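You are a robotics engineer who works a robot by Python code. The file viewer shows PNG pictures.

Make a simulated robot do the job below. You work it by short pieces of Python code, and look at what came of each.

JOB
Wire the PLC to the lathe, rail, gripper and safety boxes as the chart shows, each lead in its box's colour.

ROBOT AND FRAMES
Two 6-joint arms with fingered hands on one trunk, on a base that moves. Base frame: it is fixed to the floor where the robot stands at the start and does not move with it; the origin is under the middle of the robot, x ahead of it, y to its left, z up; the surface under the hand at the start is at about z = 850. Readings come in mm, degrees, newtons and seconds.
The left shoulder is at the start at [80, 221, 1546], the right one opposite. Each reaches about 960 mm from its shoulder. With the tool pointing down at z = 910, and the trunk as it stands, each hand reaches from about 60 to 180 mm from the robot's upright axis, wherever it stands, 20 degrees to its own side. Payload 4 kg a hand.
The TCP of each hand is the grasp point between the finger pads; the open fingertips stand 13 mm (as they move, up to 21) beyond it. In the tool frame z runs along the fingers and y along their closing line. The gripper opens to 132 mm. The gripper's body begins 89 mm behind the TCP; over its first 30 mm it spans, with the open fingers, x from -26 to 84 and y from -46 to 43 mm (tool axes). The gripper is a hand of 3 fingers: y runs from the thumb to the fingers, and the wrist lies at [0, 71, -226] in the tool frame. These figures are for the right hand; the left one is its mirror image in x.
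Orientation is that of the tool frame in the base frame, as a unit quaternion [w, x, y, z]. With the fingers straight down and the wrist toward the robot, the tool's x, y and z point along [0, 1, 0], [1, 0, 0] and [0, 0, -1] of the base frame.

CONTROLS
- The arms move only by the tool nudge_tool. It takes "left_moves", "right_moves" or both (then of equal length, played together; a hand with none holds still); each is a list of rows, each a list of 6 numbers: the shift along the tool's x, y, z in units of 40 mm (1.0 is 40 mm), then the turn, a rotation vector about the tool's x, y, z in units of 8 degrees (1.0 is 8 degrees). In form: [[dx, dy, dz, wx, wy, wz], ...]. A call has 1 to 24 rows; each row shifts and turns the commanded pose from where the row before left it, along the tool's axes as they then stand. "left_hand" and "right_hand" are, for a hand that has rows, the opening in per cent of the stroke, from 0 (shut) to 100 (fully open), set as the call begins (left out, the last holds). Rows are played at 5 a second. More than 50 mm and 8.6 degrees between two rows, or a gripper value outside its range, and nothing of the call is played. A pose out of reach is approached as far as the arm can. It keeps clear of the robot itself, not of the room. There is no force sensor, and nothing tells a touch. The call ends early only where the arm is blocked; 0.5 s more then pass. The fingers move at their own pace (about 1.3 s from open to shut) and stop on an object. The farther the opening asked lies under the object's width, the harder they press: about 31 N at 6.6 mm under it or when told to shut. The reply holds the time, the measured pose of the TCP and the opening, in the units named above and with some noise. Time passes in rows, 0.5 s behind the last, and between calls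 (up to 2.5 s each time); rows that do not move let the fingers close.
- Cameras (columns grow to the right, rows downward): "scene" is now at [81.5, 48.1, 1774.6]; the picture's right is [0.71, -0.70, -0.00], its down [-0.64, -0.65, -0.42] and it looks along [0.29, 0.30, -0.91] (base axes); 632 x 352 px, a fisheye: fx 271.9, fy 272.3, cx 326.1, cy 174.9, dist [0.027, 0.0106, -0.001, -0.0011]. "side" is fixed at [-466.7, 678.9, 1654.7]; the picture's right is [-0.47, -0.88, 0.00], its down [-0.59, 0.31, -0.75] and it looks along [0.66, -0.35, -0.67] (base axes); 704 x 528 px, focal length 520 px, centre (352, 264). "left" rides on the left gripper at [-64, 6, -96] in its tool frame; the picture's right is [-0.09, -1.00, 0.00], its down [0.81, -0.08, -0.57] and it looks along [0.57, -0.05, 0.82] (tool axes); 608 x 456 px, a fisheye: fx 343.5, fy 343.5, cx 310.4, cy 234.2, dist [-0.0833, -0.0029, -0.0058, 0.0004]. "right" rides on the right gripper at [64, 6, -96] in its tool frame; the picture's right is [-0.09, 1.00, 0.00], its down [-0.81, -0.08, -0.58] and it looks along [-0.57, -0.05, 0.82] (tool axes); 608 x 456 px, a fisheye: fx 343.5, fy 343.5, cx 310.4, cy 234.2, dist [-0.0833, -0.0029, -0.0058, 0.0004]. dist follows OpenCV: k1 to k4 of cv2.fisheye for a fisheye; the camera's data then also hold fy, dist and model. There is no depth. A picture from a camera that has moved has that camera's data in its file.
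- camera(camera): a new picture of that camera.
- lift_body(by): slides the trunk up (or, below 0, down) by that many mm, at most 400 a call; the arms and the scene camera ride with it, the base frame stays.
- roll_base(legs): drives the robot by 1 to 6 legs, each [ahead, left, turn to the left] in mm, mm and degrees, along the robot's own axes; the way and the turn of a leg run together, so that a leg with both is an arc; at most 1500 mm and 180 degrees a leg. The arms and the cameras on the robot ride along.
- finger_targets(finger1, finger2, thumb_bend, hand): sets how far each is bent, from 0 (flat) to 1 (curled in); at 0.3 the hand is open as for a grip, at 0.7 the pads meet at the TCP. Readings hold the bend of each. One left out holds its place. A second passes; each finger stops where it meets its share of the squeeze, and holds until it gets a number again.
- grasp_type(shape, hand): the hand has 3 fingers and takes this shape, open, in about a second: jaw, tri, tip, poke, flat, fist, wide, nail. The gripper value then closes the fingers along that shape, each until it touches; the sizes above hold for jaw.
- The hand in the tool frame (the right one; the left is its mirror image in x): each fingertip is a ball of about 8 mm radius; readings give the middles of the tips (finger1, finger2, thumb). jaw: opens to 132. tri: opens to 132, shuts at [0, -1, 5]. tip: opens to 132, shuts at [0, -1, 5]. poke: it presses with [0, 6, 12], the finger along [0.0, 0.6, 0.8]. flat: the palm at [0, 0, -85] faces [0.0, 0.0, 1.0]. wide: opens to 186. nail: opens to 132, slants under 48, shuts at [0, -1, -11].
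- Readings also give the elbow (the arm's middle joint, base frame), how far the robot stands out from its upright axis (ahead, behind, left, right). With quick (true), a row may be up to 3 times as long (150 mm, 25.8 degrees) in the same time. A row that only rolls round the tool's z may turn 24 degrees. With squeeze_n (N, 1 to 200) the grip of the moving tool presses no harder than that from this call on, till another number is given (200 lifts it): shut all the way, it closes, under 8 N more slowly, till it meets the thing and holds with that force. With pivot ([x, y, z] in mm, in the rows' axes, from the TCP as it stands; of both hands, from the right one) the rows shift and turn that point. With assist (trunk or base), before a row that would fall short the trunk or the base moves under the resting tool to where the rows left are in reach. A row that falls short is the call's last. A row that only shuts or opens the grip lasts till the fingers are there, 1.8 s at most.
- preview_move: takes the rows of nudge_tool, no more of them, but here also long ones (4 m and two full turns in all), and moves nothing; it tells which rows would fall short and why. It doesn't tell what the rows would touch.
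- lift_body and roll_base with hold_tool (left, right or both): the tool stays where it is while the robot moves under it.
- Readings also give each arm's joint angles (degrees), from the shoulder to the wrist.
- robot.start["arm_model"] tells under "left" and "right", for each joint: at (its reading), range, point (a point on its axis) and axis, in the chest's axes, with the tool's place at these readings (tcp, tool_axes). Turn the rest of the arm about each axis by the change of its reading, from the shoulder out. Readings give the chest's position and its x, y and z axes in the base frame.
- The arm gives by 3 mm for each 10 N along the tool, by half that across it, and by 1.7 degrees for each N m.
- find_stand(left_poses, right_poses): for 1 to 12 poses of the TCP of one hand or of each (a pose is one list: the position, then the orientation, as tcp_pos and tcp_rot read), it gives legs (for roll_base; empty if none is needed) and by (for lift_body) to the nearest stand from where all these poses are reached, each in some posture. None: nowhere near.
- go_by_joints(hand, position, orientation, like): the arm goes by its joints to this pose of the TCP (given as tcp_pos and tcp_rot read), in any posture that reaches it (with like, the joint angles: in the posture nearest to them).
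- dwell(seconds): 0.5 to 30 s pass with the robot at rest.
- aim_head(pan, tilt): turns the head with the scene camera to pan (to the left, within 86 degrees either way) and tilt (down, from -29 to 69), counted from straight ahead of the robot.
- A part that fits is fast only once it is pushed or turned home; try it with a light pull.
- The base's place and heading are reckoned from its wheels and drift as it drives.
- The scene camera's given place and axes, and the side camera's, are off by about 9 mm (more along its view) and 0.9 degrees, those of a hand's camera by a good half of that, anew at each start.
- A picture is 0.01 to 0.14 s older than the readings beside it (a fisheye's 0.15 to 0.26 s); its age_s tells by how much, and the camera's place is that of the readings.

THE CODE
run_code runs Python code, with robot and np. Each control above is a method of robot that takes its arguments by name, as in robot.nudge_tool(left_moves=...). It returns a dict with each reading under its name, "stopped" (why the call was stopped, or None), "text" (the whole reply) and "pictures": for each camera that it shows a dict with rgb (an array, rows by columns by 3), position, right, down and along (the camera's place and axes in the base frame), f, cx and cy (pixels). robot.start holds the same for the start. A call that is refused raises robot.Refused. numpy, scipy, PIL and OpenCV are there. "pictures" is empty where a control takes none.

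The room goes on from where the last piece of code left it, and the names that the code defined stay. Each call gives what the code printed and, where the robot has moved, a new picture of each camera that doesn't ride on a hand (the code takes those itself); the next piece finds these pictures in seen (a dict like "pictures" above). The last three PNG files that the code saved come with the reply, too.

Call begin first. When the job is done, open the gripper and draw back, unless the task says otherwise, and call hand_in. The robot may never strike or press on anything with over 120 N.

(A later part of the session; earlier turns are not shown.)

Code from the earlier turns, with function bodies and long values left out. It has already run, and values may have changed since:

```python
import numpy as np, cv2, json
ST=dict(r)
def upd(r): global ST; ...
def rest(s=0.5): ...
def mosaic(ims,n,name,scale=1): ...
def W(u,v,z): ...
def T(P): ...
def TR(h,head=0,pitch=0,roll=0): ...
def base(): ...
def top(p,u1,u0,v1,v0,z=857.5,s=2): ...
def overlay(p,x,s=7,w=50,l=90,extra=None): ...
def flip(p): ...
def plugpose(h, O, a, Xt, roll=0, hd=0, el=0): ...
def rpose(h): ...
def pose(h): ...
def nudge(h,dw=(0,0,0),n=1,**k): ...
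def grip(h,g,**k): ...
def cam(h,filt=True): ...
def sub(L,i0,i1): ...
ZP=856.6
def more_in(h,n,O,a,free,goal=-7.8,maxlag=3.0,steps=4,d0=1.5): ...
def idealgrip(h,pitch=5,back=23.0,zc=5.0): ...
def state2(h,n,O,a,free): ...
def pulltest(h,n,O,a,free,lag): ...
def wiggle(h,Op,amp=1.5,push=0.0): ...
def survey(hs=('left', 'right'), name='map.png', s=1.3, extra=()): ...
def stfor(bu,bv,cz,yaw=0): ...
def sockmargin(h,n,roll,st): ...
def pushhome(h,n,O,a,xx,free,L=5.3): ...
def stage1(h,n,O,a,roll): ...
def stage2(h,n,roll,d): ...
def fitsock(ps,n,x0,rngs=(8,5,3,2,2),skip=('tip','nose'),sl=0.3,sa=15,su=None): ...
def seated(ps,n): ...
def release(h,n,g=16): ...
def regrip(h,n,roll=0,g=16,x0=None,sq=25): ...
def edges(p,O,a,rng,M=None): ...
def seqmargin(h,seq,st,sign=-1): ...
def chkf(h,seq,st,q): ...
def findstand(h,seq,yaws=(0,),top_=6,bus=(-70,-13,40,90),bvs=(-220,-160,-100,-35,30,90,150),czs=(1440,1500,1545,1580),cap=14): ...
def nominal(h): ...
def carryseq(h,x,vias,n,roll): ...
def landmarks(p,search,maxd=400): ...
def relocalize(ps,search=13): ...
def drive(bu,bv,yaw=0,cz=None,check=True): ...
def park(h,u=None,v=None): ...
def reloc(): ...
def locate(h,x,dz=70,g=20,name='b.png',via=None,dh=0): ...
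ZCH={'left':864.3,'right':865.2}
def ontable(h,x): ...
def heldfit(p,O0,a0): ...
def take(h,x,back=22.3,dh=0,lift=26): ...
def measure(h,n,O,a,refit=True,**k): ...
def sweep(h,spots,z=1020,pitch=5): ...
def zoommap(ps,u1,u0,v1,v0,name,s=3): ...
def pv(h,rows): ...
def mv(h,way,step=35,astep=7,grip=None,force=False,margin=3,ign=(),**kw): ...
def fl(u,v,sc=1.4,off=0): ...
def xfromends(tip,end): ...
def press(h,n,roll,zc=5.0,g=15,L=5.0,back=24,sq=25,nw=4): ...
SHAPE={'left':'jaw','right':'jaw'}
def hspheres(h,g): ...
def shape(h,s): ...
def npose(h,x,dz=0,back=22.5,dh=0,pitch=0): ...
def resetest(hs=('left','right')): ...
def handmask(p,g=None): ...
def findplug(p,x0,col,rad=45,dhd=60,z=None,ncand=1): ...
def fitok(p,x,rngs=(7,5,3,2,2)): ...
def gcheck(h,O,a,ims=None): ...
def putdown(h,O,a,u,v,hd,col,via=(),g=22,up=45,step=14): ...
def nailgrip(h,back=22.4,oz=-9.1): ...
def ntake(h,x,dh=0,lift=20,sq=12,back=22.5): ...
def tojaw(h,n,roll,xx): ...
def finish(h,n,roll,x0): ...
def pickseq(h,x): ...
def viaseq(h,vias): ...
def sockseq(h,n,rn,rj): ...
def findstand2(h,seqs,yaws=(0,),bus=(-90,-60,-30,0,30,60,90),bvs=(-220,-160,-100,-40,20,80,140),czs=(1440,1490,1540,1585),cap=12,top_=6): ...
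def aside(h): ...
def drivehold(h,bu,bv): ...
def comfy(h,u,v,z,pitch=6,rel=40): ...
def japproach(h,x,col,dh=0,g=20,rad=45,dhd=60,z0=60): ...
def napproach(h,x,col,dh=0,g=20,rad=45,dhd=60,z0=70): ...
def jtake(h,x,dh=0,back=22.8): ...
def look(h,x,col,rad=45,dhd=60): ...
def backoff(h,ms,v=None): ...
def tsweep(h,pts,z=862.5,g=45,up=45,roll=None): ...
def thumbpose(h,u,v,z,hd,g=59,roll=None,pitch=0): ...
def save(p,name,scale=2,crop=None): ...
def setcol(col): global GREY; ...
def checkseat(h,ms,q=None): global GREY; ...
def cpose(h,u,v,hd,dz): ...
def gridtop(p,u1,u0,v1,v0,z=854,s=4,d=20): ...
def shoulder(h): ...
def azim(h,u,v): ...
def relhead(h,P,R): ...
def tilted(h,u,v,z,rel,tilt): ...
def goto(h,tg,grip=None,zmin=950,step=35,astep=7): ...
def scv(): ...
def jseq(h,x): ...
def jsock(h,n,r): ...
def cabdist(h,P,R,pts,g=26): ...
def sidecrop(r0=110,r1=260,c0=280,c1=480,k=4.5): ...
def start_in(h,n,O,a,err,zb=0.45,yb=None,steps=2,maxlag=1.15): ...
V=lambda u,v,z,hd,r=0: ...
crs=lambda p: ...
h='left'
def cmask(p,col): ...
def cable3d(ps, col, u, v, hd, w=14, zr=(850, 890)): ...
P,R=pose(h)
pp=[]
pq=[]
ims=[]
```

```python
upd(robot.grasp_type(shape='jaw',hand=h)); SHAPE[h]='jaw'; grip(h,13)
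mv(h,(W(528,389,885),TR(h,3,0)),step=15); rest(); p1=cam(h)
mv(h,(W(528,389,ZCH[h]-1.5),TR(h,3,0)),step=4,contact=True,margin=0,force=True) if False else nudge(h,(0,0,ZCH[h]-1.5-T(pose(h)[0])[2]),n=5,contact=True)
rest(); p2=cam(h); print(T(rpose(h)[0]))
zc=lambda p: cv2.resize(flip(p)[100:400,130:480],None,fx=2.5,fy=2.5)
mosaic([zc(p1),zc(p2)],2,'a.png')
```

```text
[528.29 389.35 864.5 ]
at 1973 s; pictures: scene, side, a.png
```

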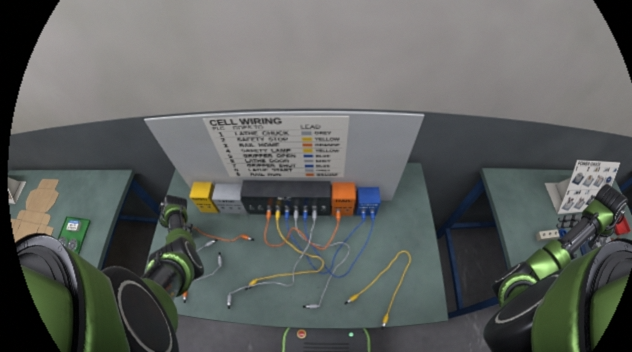

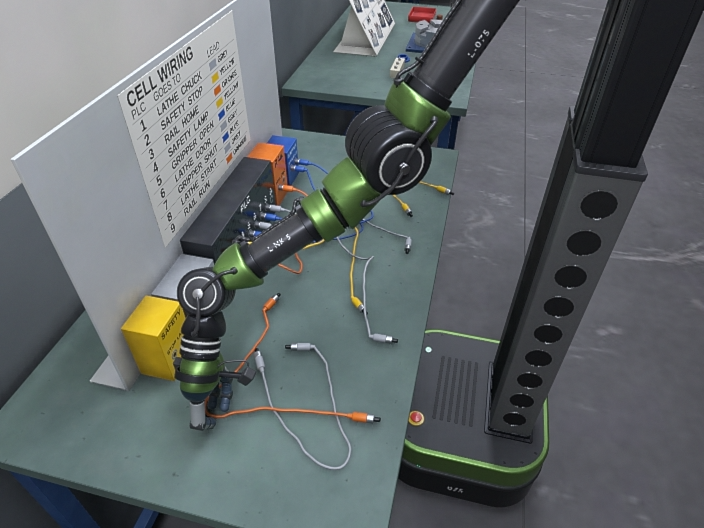

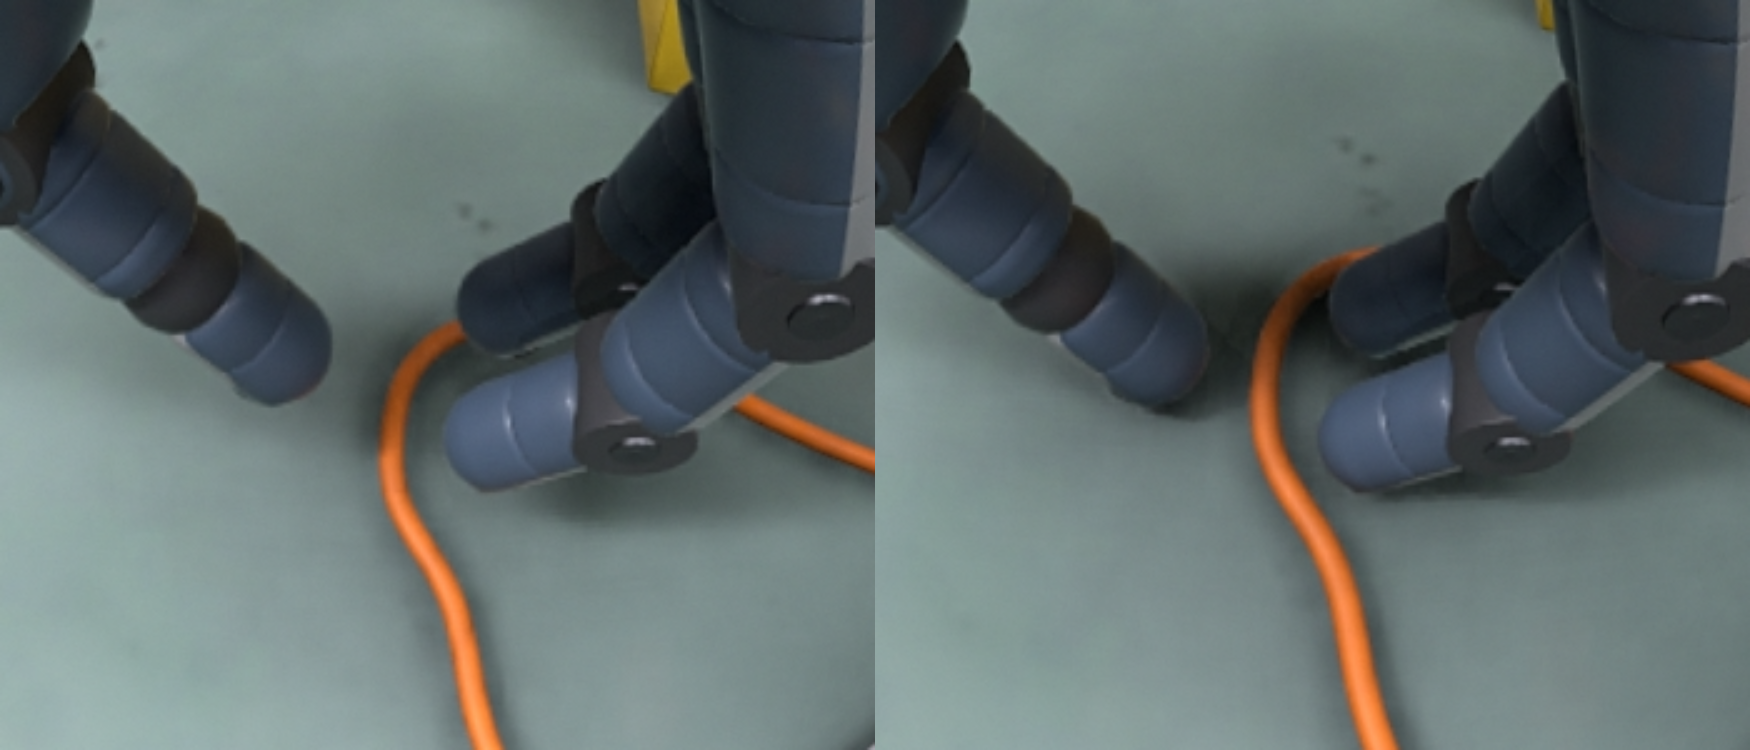

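```python
grip(h,0,squeeze_n=4); rest(); p1=cam(h); print(ST[h+'_grip_width'],ST[h+'_fingertips'])
nudge(h,(0,0,16),n=4,contact=True); rest(); p2=cam(h); print(ST[h+'_grip_width'],ST[h+'_fingertips'])
mosaic([zc(p1),zc(p2)],2,'a.png')
```

```text
0.1 [[-11.7, 5.0, 6.8], [11.9, 3.6, 6.4], [-0.8, -3.9, 4.9]]
0.1 [[-11.7, 3.9, 5.0], [12.6, 3.8, 4.4], [0.0, -4.9, 4.3]]
at 1978 s; pictures: scene, side, a.png
```

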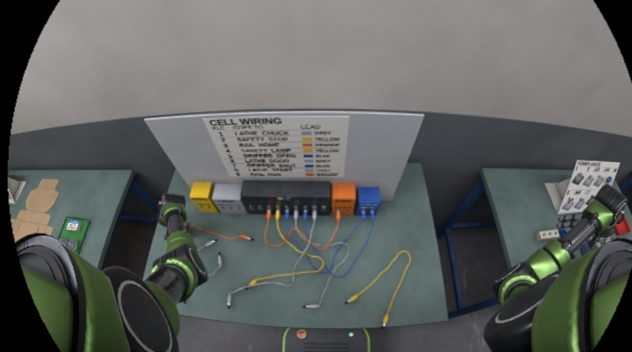

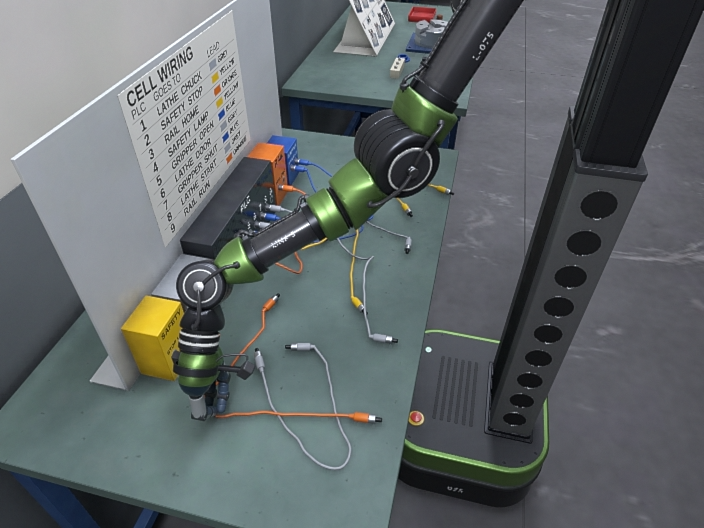

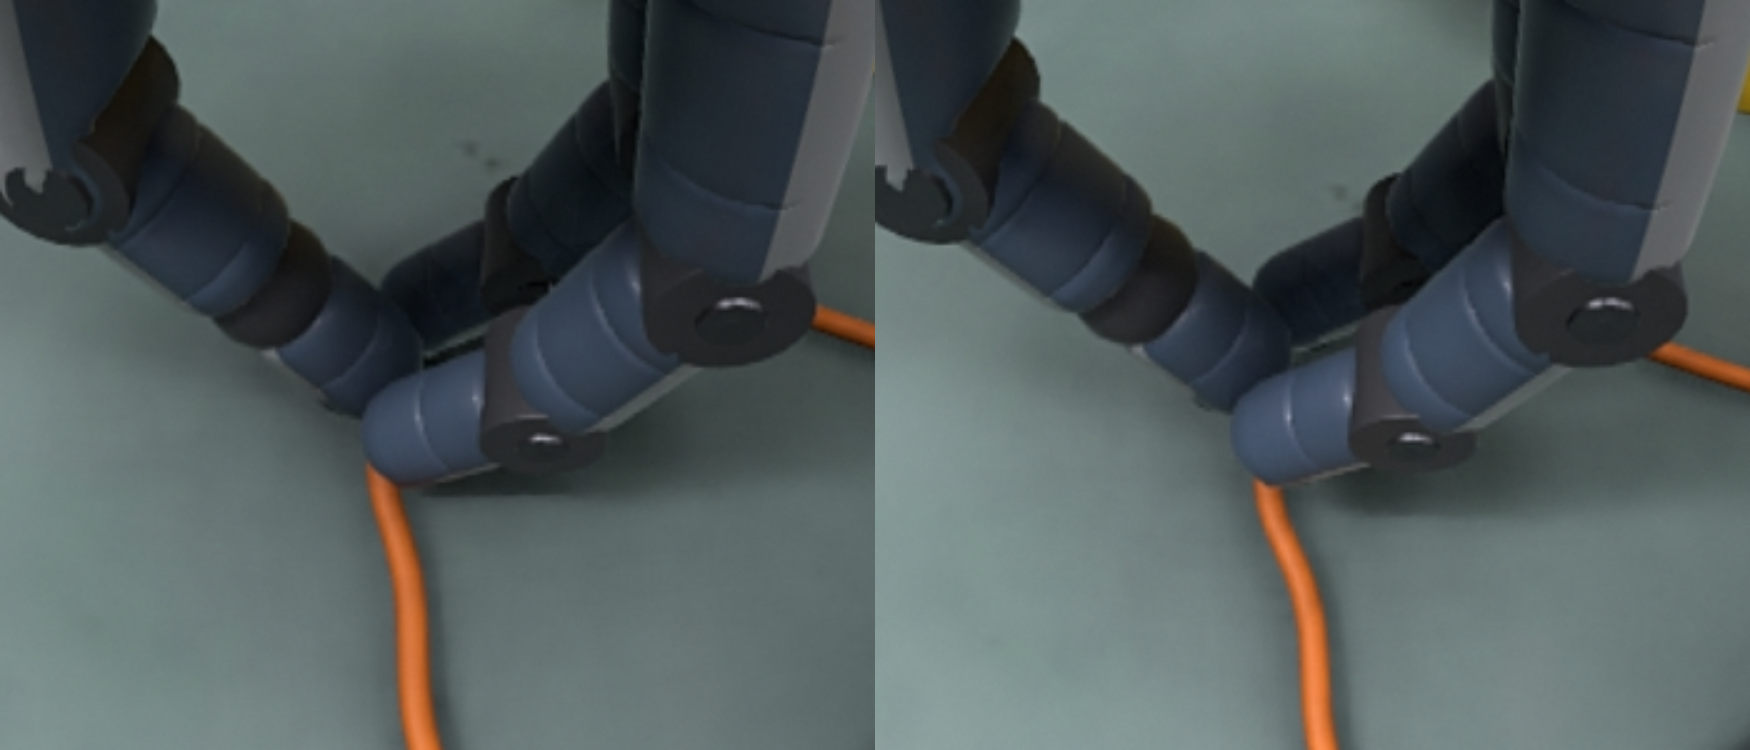

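```python
nudge(h,(0,0,60),n=3); grip(h,100); mv(h,(W(470,380,1010),TR(h,0,5))); rest(); p=cam(h)
setcol('o'); xO1b,_=findplug(p,np.array([262,332,ZP,183,0.]),'o',25,20) if False else (np.array([262,332,ZP,183,0.]),0)
hh='right'
seq=pickseq(hh,xO1b)+viaseq(hh,[(300,300,980,185)])
out=findstand2(hh,[(hh,seq),(hh,pickseq(hh,np.array([565,-435,ZP,10,0.])))],bus=(0,40,70,100),bvs=(20,60,100,140),czs=(1480,1520,1560,1585),cap=20)
save(flip(p),'a.png',1.5)
```

```text
([25.4, 41.9], (40, 20, 0, 1560))
([20.7, 48.7], (70, 20, 0, 1560))
([22.1, 43.2], (40, 20, 0, 1520))
([27.6, 42.7], (0, 20, 0, 1520))
([28.7, 28.2], (40, 60, 0, 1585))
([23.7, 37.0], (70, 60, 0, 1585))
at 1984 s; pictures: scene, side, a.png
```

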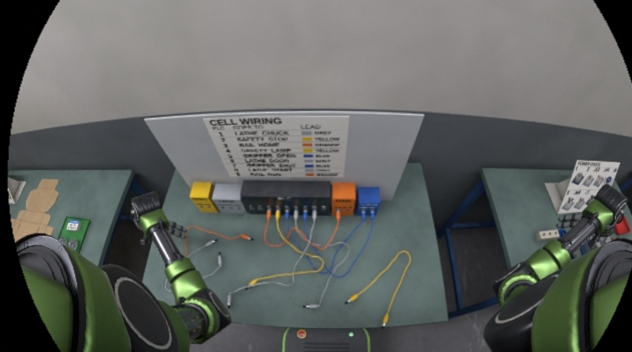

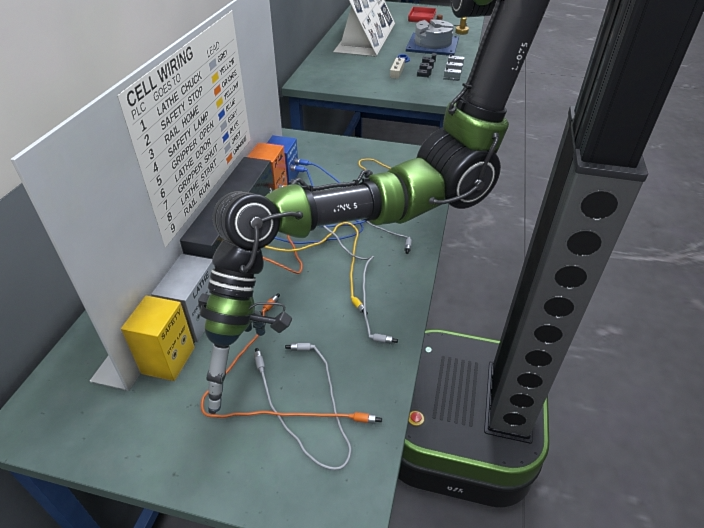

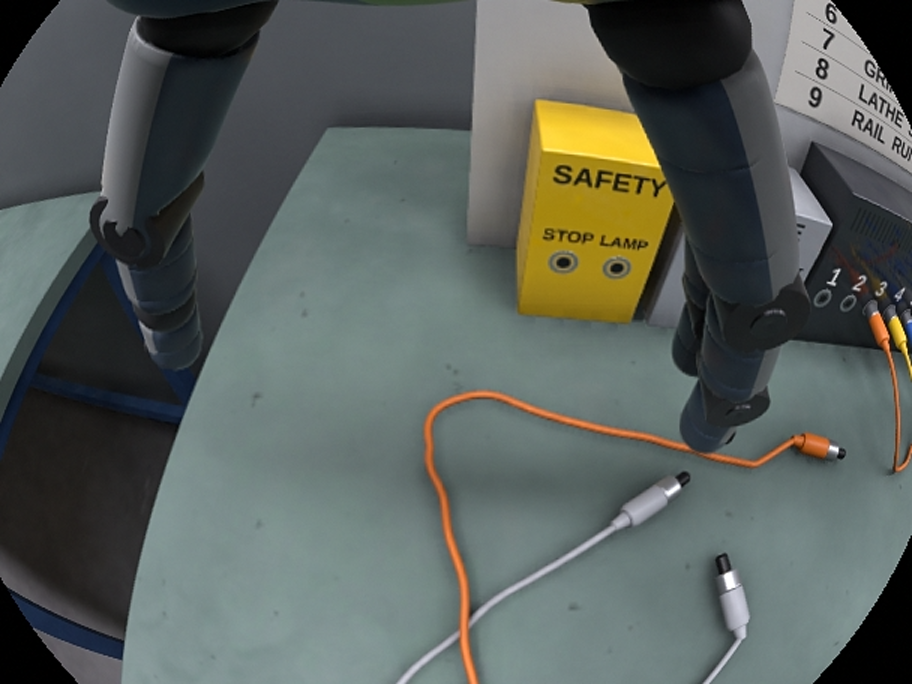

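```python
aside('left'); drive(40,60,0,1585); h='right'
mv(h,[comfy(h,450,-420,1080),comfy(h,480,-100,1020)],step=45); rest(); p=cam(h); relocalize([p]); print(base())
arc=[(330,330,990,-245,0),(440,300,1090,-225,15),(490,170,1130,-185,30),(495,20,1110,-140,42),(510,-130,1040,-100,40),(530,-270,985,-60,25),(545,-390,940,-15,5)]
seq=pickseq(h,xO1b)+[tilted(h,*v) for v in arc]+viaseq(h,[(565,-435,867,0)])
print(seqmargin(h,seq,ST)); print([round(float(seqmargin(h,[s_],ST)[0]),1) for s_ in seq])
x,p=napproach(h,xO1b,'o',rad=25,dhd=25)
```

```text
base [  43.2    64.89    0.   1586.7 ]
reloc [14] [0.71 1.37] 0.06 rms 0.35
reloc [14] [-0.01 -0.01] 0.0 rms 0.35
[  42.69   64.27   -0.06 1587.2 ]
(np.float64(5.306292472588808), array([-67.95,  13.29,   0.  ,  66.51,  23.04, -44.71, 143.32]))
[28.7, 31.3, 33.2, 26.2, 47.1, 26.1, 12.4, 11.5, 6.6, 19.7, 28.1]
look [259.32 331.74 856.6  185.45   0.  ] score 1.58 e 0.19
at 2006 s; pictures: scene, side, b.png
```

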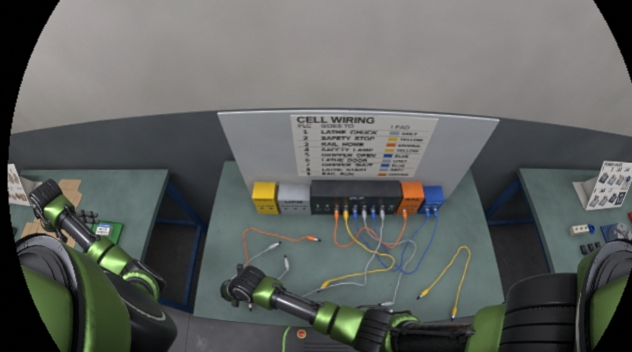

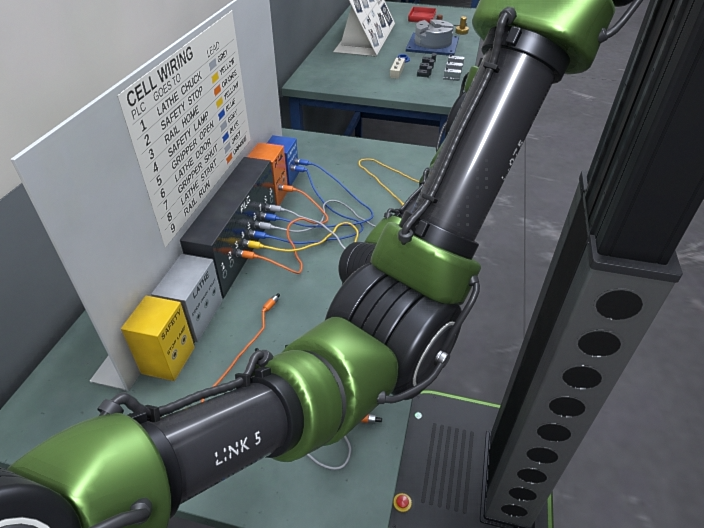

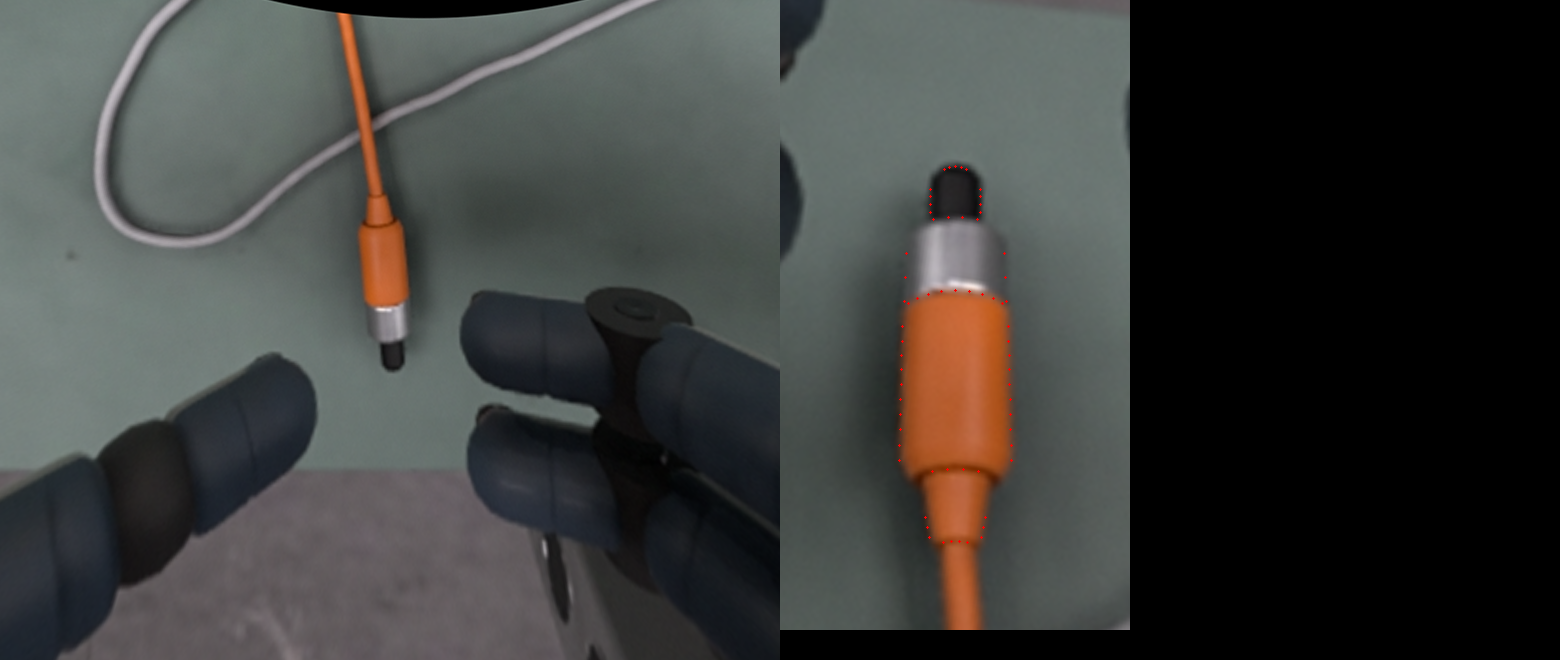

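```python
O,a,ims=ntake(h,x,back=22); O,a,ok=gcheck(h,O,a,ims); mosaic(ims,5,'a.png')
if ok:
    mv(h,[tilted(h,*v) for v in arc[:3]],step=14,astep=4); O,a,ok=gcheck(h,O,a); sc2=cam('scene')
    mosaic([cv2.resize(flip(cam(h)),None,fx=1.5,fy=1.5),cv2.resize(np.asarray(sc2['rgb'])[170:340,200:420],None,fx=4,fy=4,interpolation=cv2.INTER_CUBIC)],2,'b.png')
```

```text
O [-20.76   1.38  -8.24] a [-1.   -0.01 -0.  ] e 0.40 z 847.9
 O [-21.19  -0.15  -8.21] a [-1.   -0.01 -0.  ] e 0.38 z 848.5
held [-23.65  -0.78  -8.22] [-1.   -0.02 -0.  ] 0.38 12.1
lifted [-23.47  -1.18  -8.22] [-1.   -0.03 -0.  ] 0.63 10.6
  grip [-23.26  -0.84  -8.22] [-1.   -0.02 -0.  ] e 0.48 w 10.7 at [ 258.72  330.54  874.53 -175.63    0.06]
  grip [-23.31  -1.05  -8.23] [-1.   -0.03 -0.  ] e 0.84 w 10.7 at [ 469.2   157.01 1125.53 -146.33  -29.76]
at 2028 s; pictures: scene, side, a.png, b.png
```

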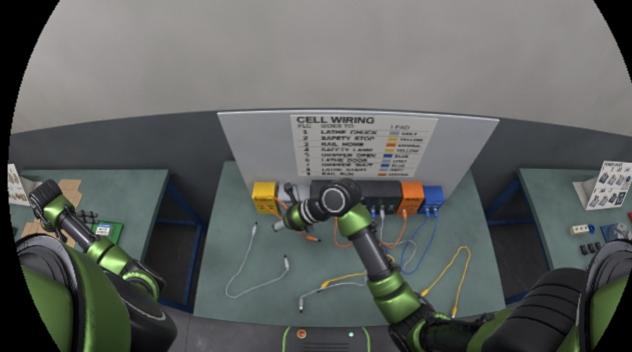

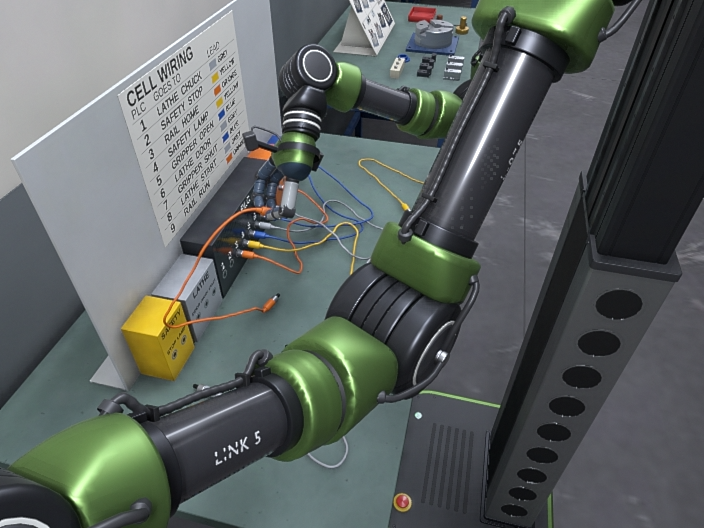

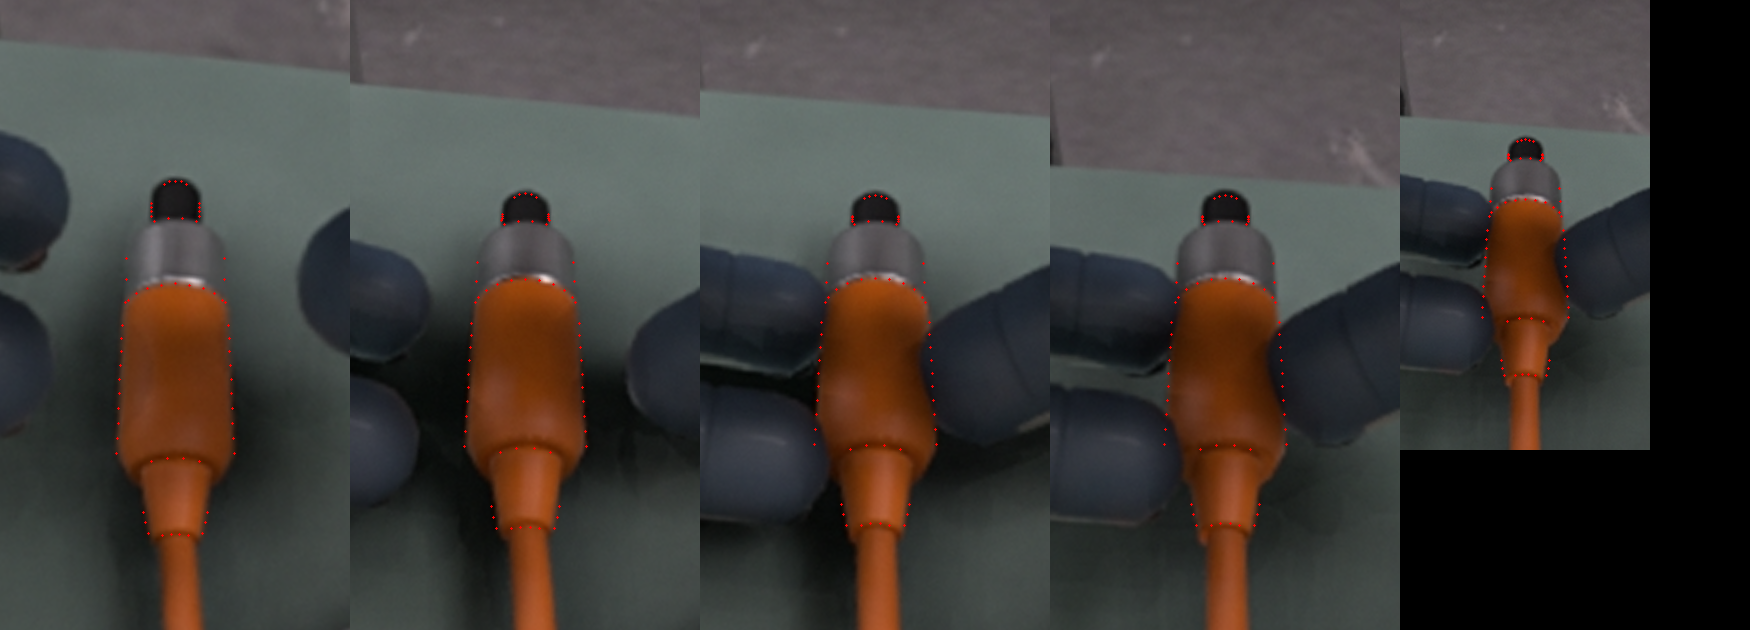

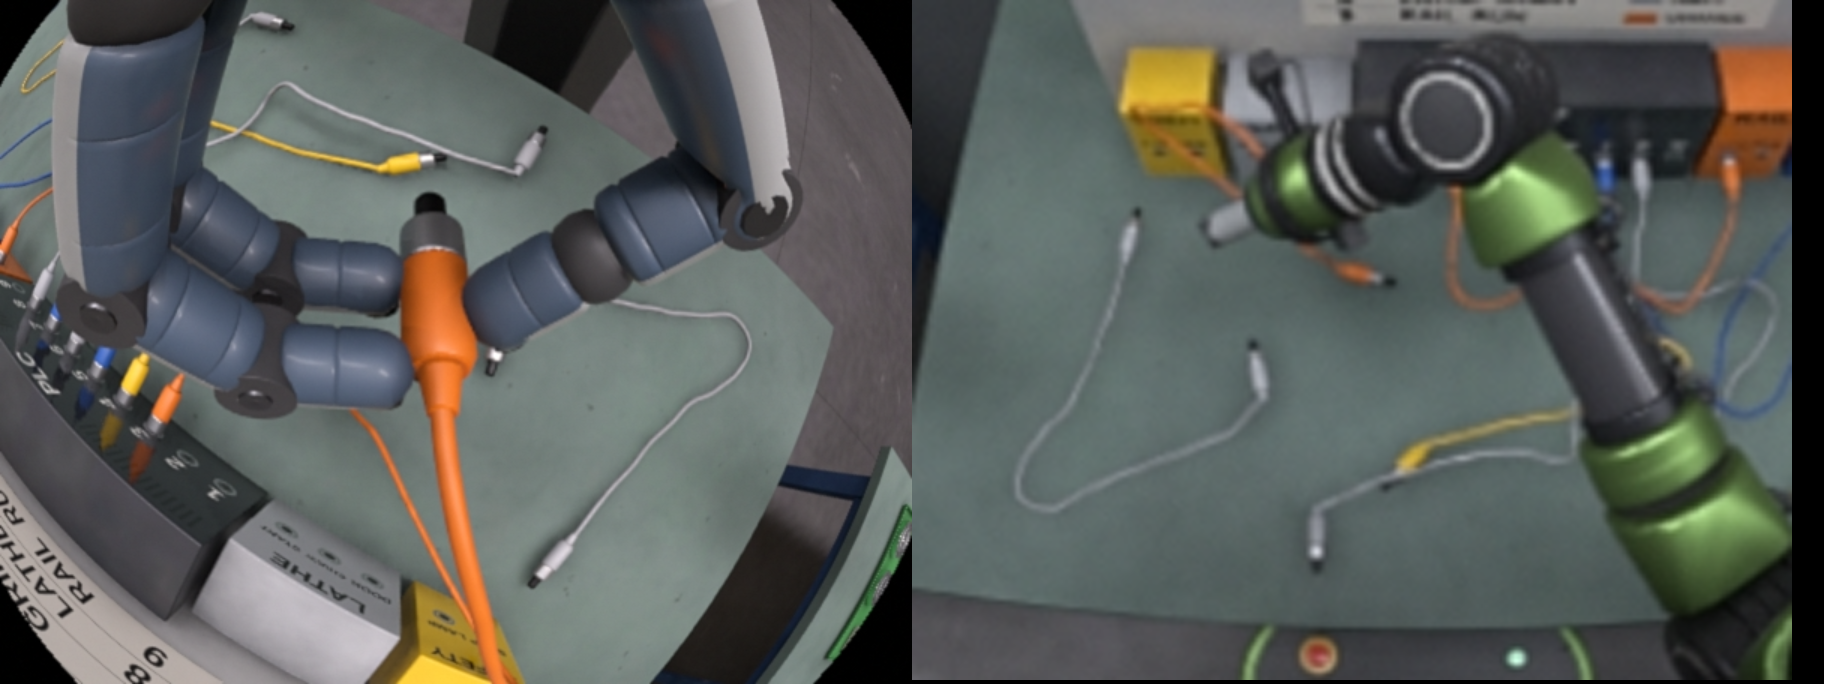

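```python
arc2=[(450,40,1115,-145,42),(460,-110,1060,-105,42)]
mv(h,[tilted(h,*v) for v in arc2],step=14,astep=4); O,a,ok=gcheck(h,O,a); sc2=cam('scene')
mosaic([sidecrop(170,380,140,400,3.3),cv2.resize(np.asarray(sc2['rgb'])[170:340,220:440],None,fx=4,fy=4,interpolation=cv2.INTER_CUBIC)],2,'b.png')
```

```text
grip [-23.58  -1.    -8.26] [-1.   -0.05 -0.01] e 0.85 w 10.2 at [ 452.41 -134.24 1062.09  -96.01  -10.85]
at 2034 s; pictures: scene, side, b.png
```

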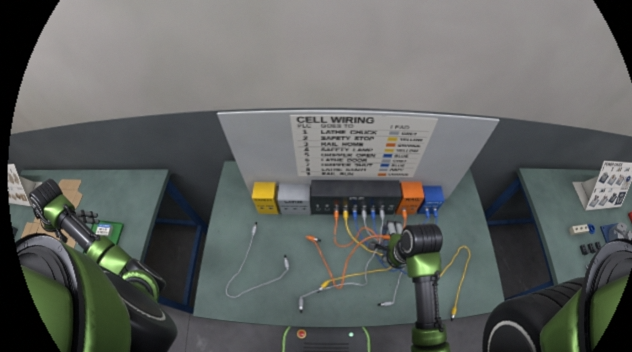

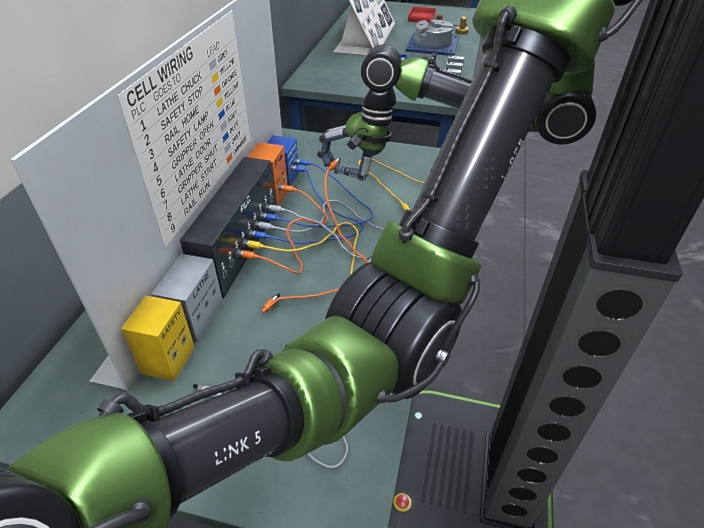

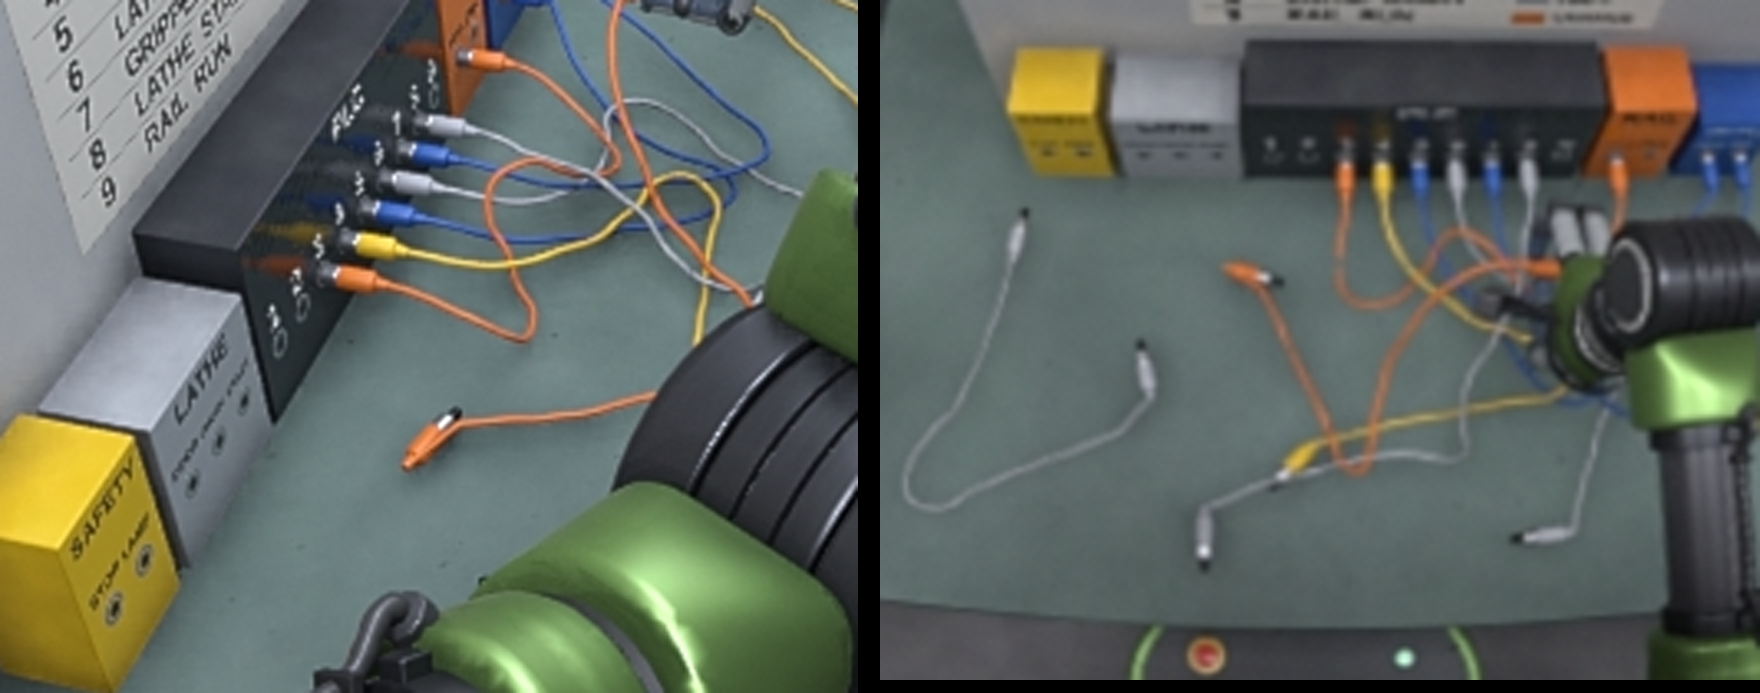

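```python
mv(h,[tilted(h,490,-250,1000,-62,28),tilted(h,525,-370,950,-15,8)],step=14,astep=4); O,a,ok=gcheck(h,O,a); s1=sidecrop(170,380,140,400,3.3)
mv(h,[V(562,-438,900,-15)],step=12,astep=4); O,a,ok=gcheck(h,O,a); sc2=cam('scene')
mosaic([sidecrop(130,340,200,460,3.3),cv2.resize(np.asarray(sc2['rgb'])[170:340,270:490],None,fx=4,fy=4,interpolation=cv2.INTER_CUBIC)],2,'b.png')
```

```text
grip [-23.36  -1.31  -8.3 ] [-1.   -0.04 -0.01] e 0.79 w 10.2 at [ 540.57 -386.25  960.66  -45.12    8.48]
  grip [-22.98  -1.47  -8.29] [-1.   -0.06 -0.01] e 0.87 w 10.1 at [ 562.02 -436.95  899.37  -16.27    0.19]
at 2046 s; pictures: scene, side, b.png
```

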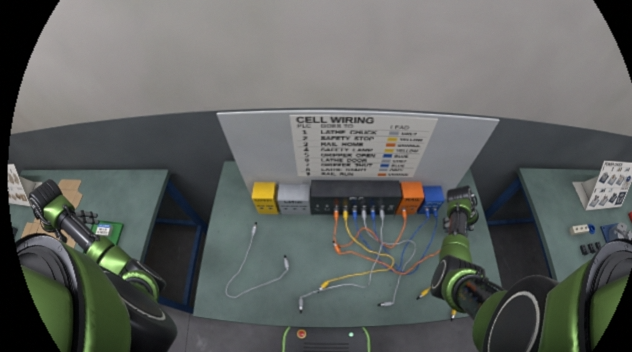

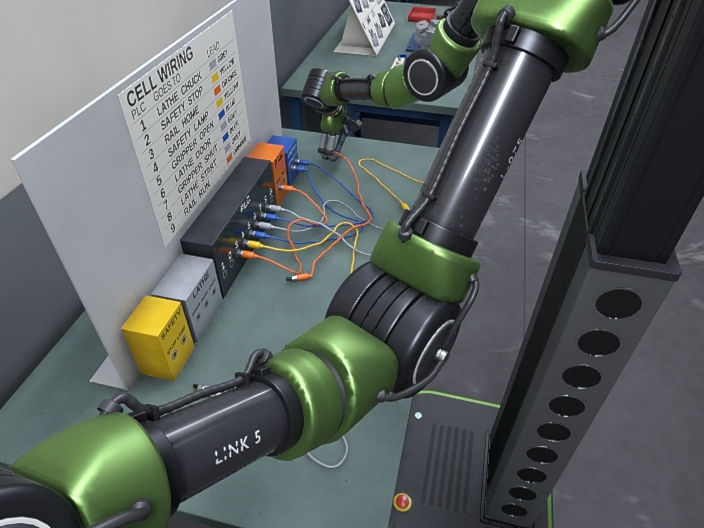

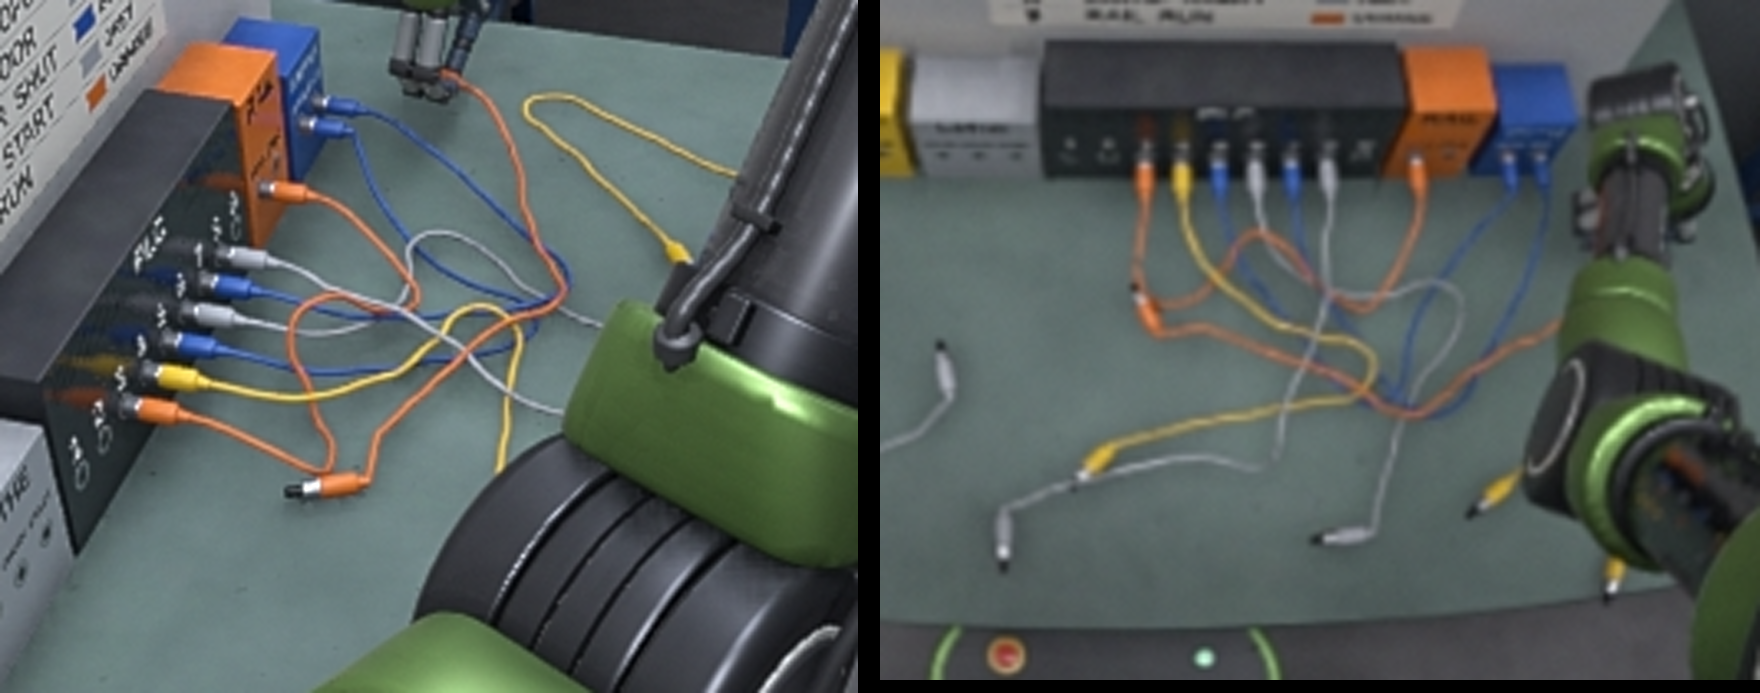

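```python
x,p=putdown(h,O,a,562,-436,-8,'o'); rest(3); x,p=look(h,x,'o'); xO1b=x.copy()
mosaic([top(p,x[0]+80,x[0]-130,x[1]+130,x[1]-130,z=ZP,s=3),overlay(p,x)],2,'b.png')
nudge(h,(-30,0,110),n=4); shape(h,'jaw')
out=findstand2(h,[(h,jseq(h,xO1b)+[plugpose(h,*nominal(h),[560,-330,960],10,hd=10),plugpose(h,*nominal(h),[570,-220,950],18,hd=5)]+jsock(h,'9',18)),(h,jsock(h,'RUN',20))],bus=(10,40,70),bvs=(-220,-160,-100,-40,20,64),czs=(1585,),cap=20)
```

```text
look [ 555.32 -449.78  856.6   -51.32   -0.  ] score 1.54 e 0.56
look [ 555.27 -449.74  856.6   -51.24   -0.  ] score 1.56 e 0.55
([20.3, 36.3], (70, 64, 0, 1585))
([16.5, 35.4], (40, 20, 0, 1585))
([16.2, 34.0], (70, 20, 0, 1585))
([12.5, 32.5], (40, -40, 0, 1585))
([11.1, 31.0], (70, -40, 0, 1585))
([10.5, 31.5], (10, -100, 0, 1585))
at 2058 s; pictures: scene, side, b.png
```

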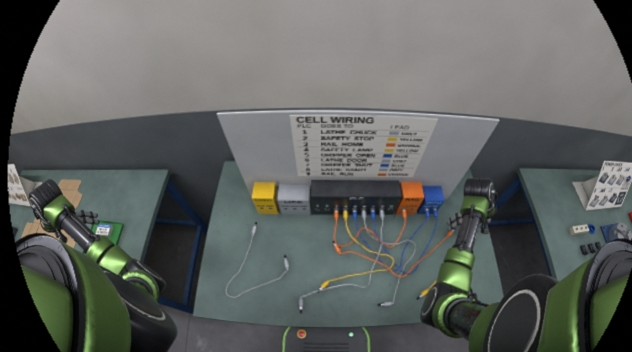

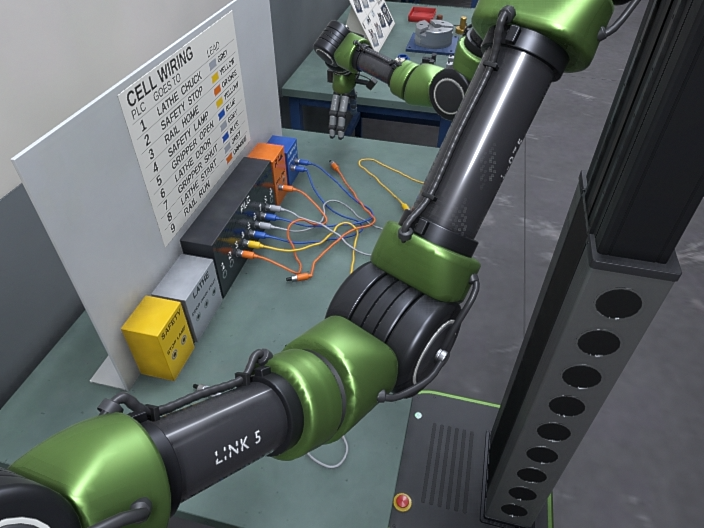

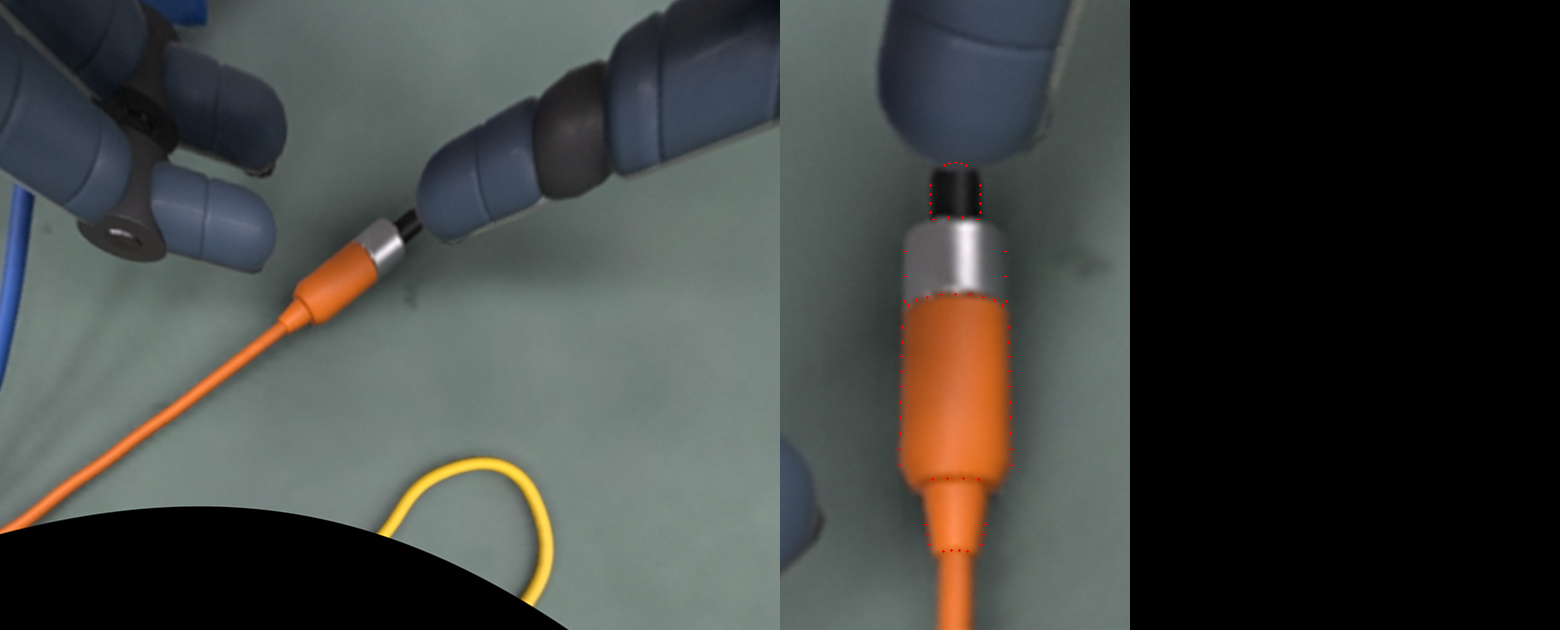

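```python
x,p=japproach(h,xO1b,'o',rad=20,dhd=20); O,a,ims=jtake(h,x,back=22); O,a,ok=gcheck(h,O,a,ims); mosaic(ims,5,'a.png')
```

```text
look [ 554.96 -448.55  856.6   -51.44    0.  ] score 1.62 e 0.22
 O [-21.22  -0.49   9.69] a [-1.   -0.    0.05] e 0.30 cmd [ 541.36 -430.62  864.  ] read [ 540.56 -430.79  864.6 ]
 O [-22.25   0.06   9.73] a [-1.   -0.    0.05] e 0.30 cmd [ 540.82 -430.19  864.  ] read [ 540.83 -431.08  865.  ]
{'body': -0.2, 'end': 0.34, 'front': -0.07, 'joint': -0.17, 'neck': -0.63, 'nose': 0.01, 'relief': -0.94, 'ring': 0.2, 'tip': 0.64}
held [-22.72  -2.03   9.75] [-0.99 -0.1   0.05] 0.52 9.6
lifted [-22.6   -2.16   9.74] [-0.99 -0.1   0.05] 0.61 9.6
  grip [-22.6   -2.18   9.74] [-0.99 -0.1   0.05] e 0.61 w 9.6 at [ 553.18 -449.76  881.6   -56.79   -0.01]
at 2072 s; pictures: scene, side, b.png, a.png
```

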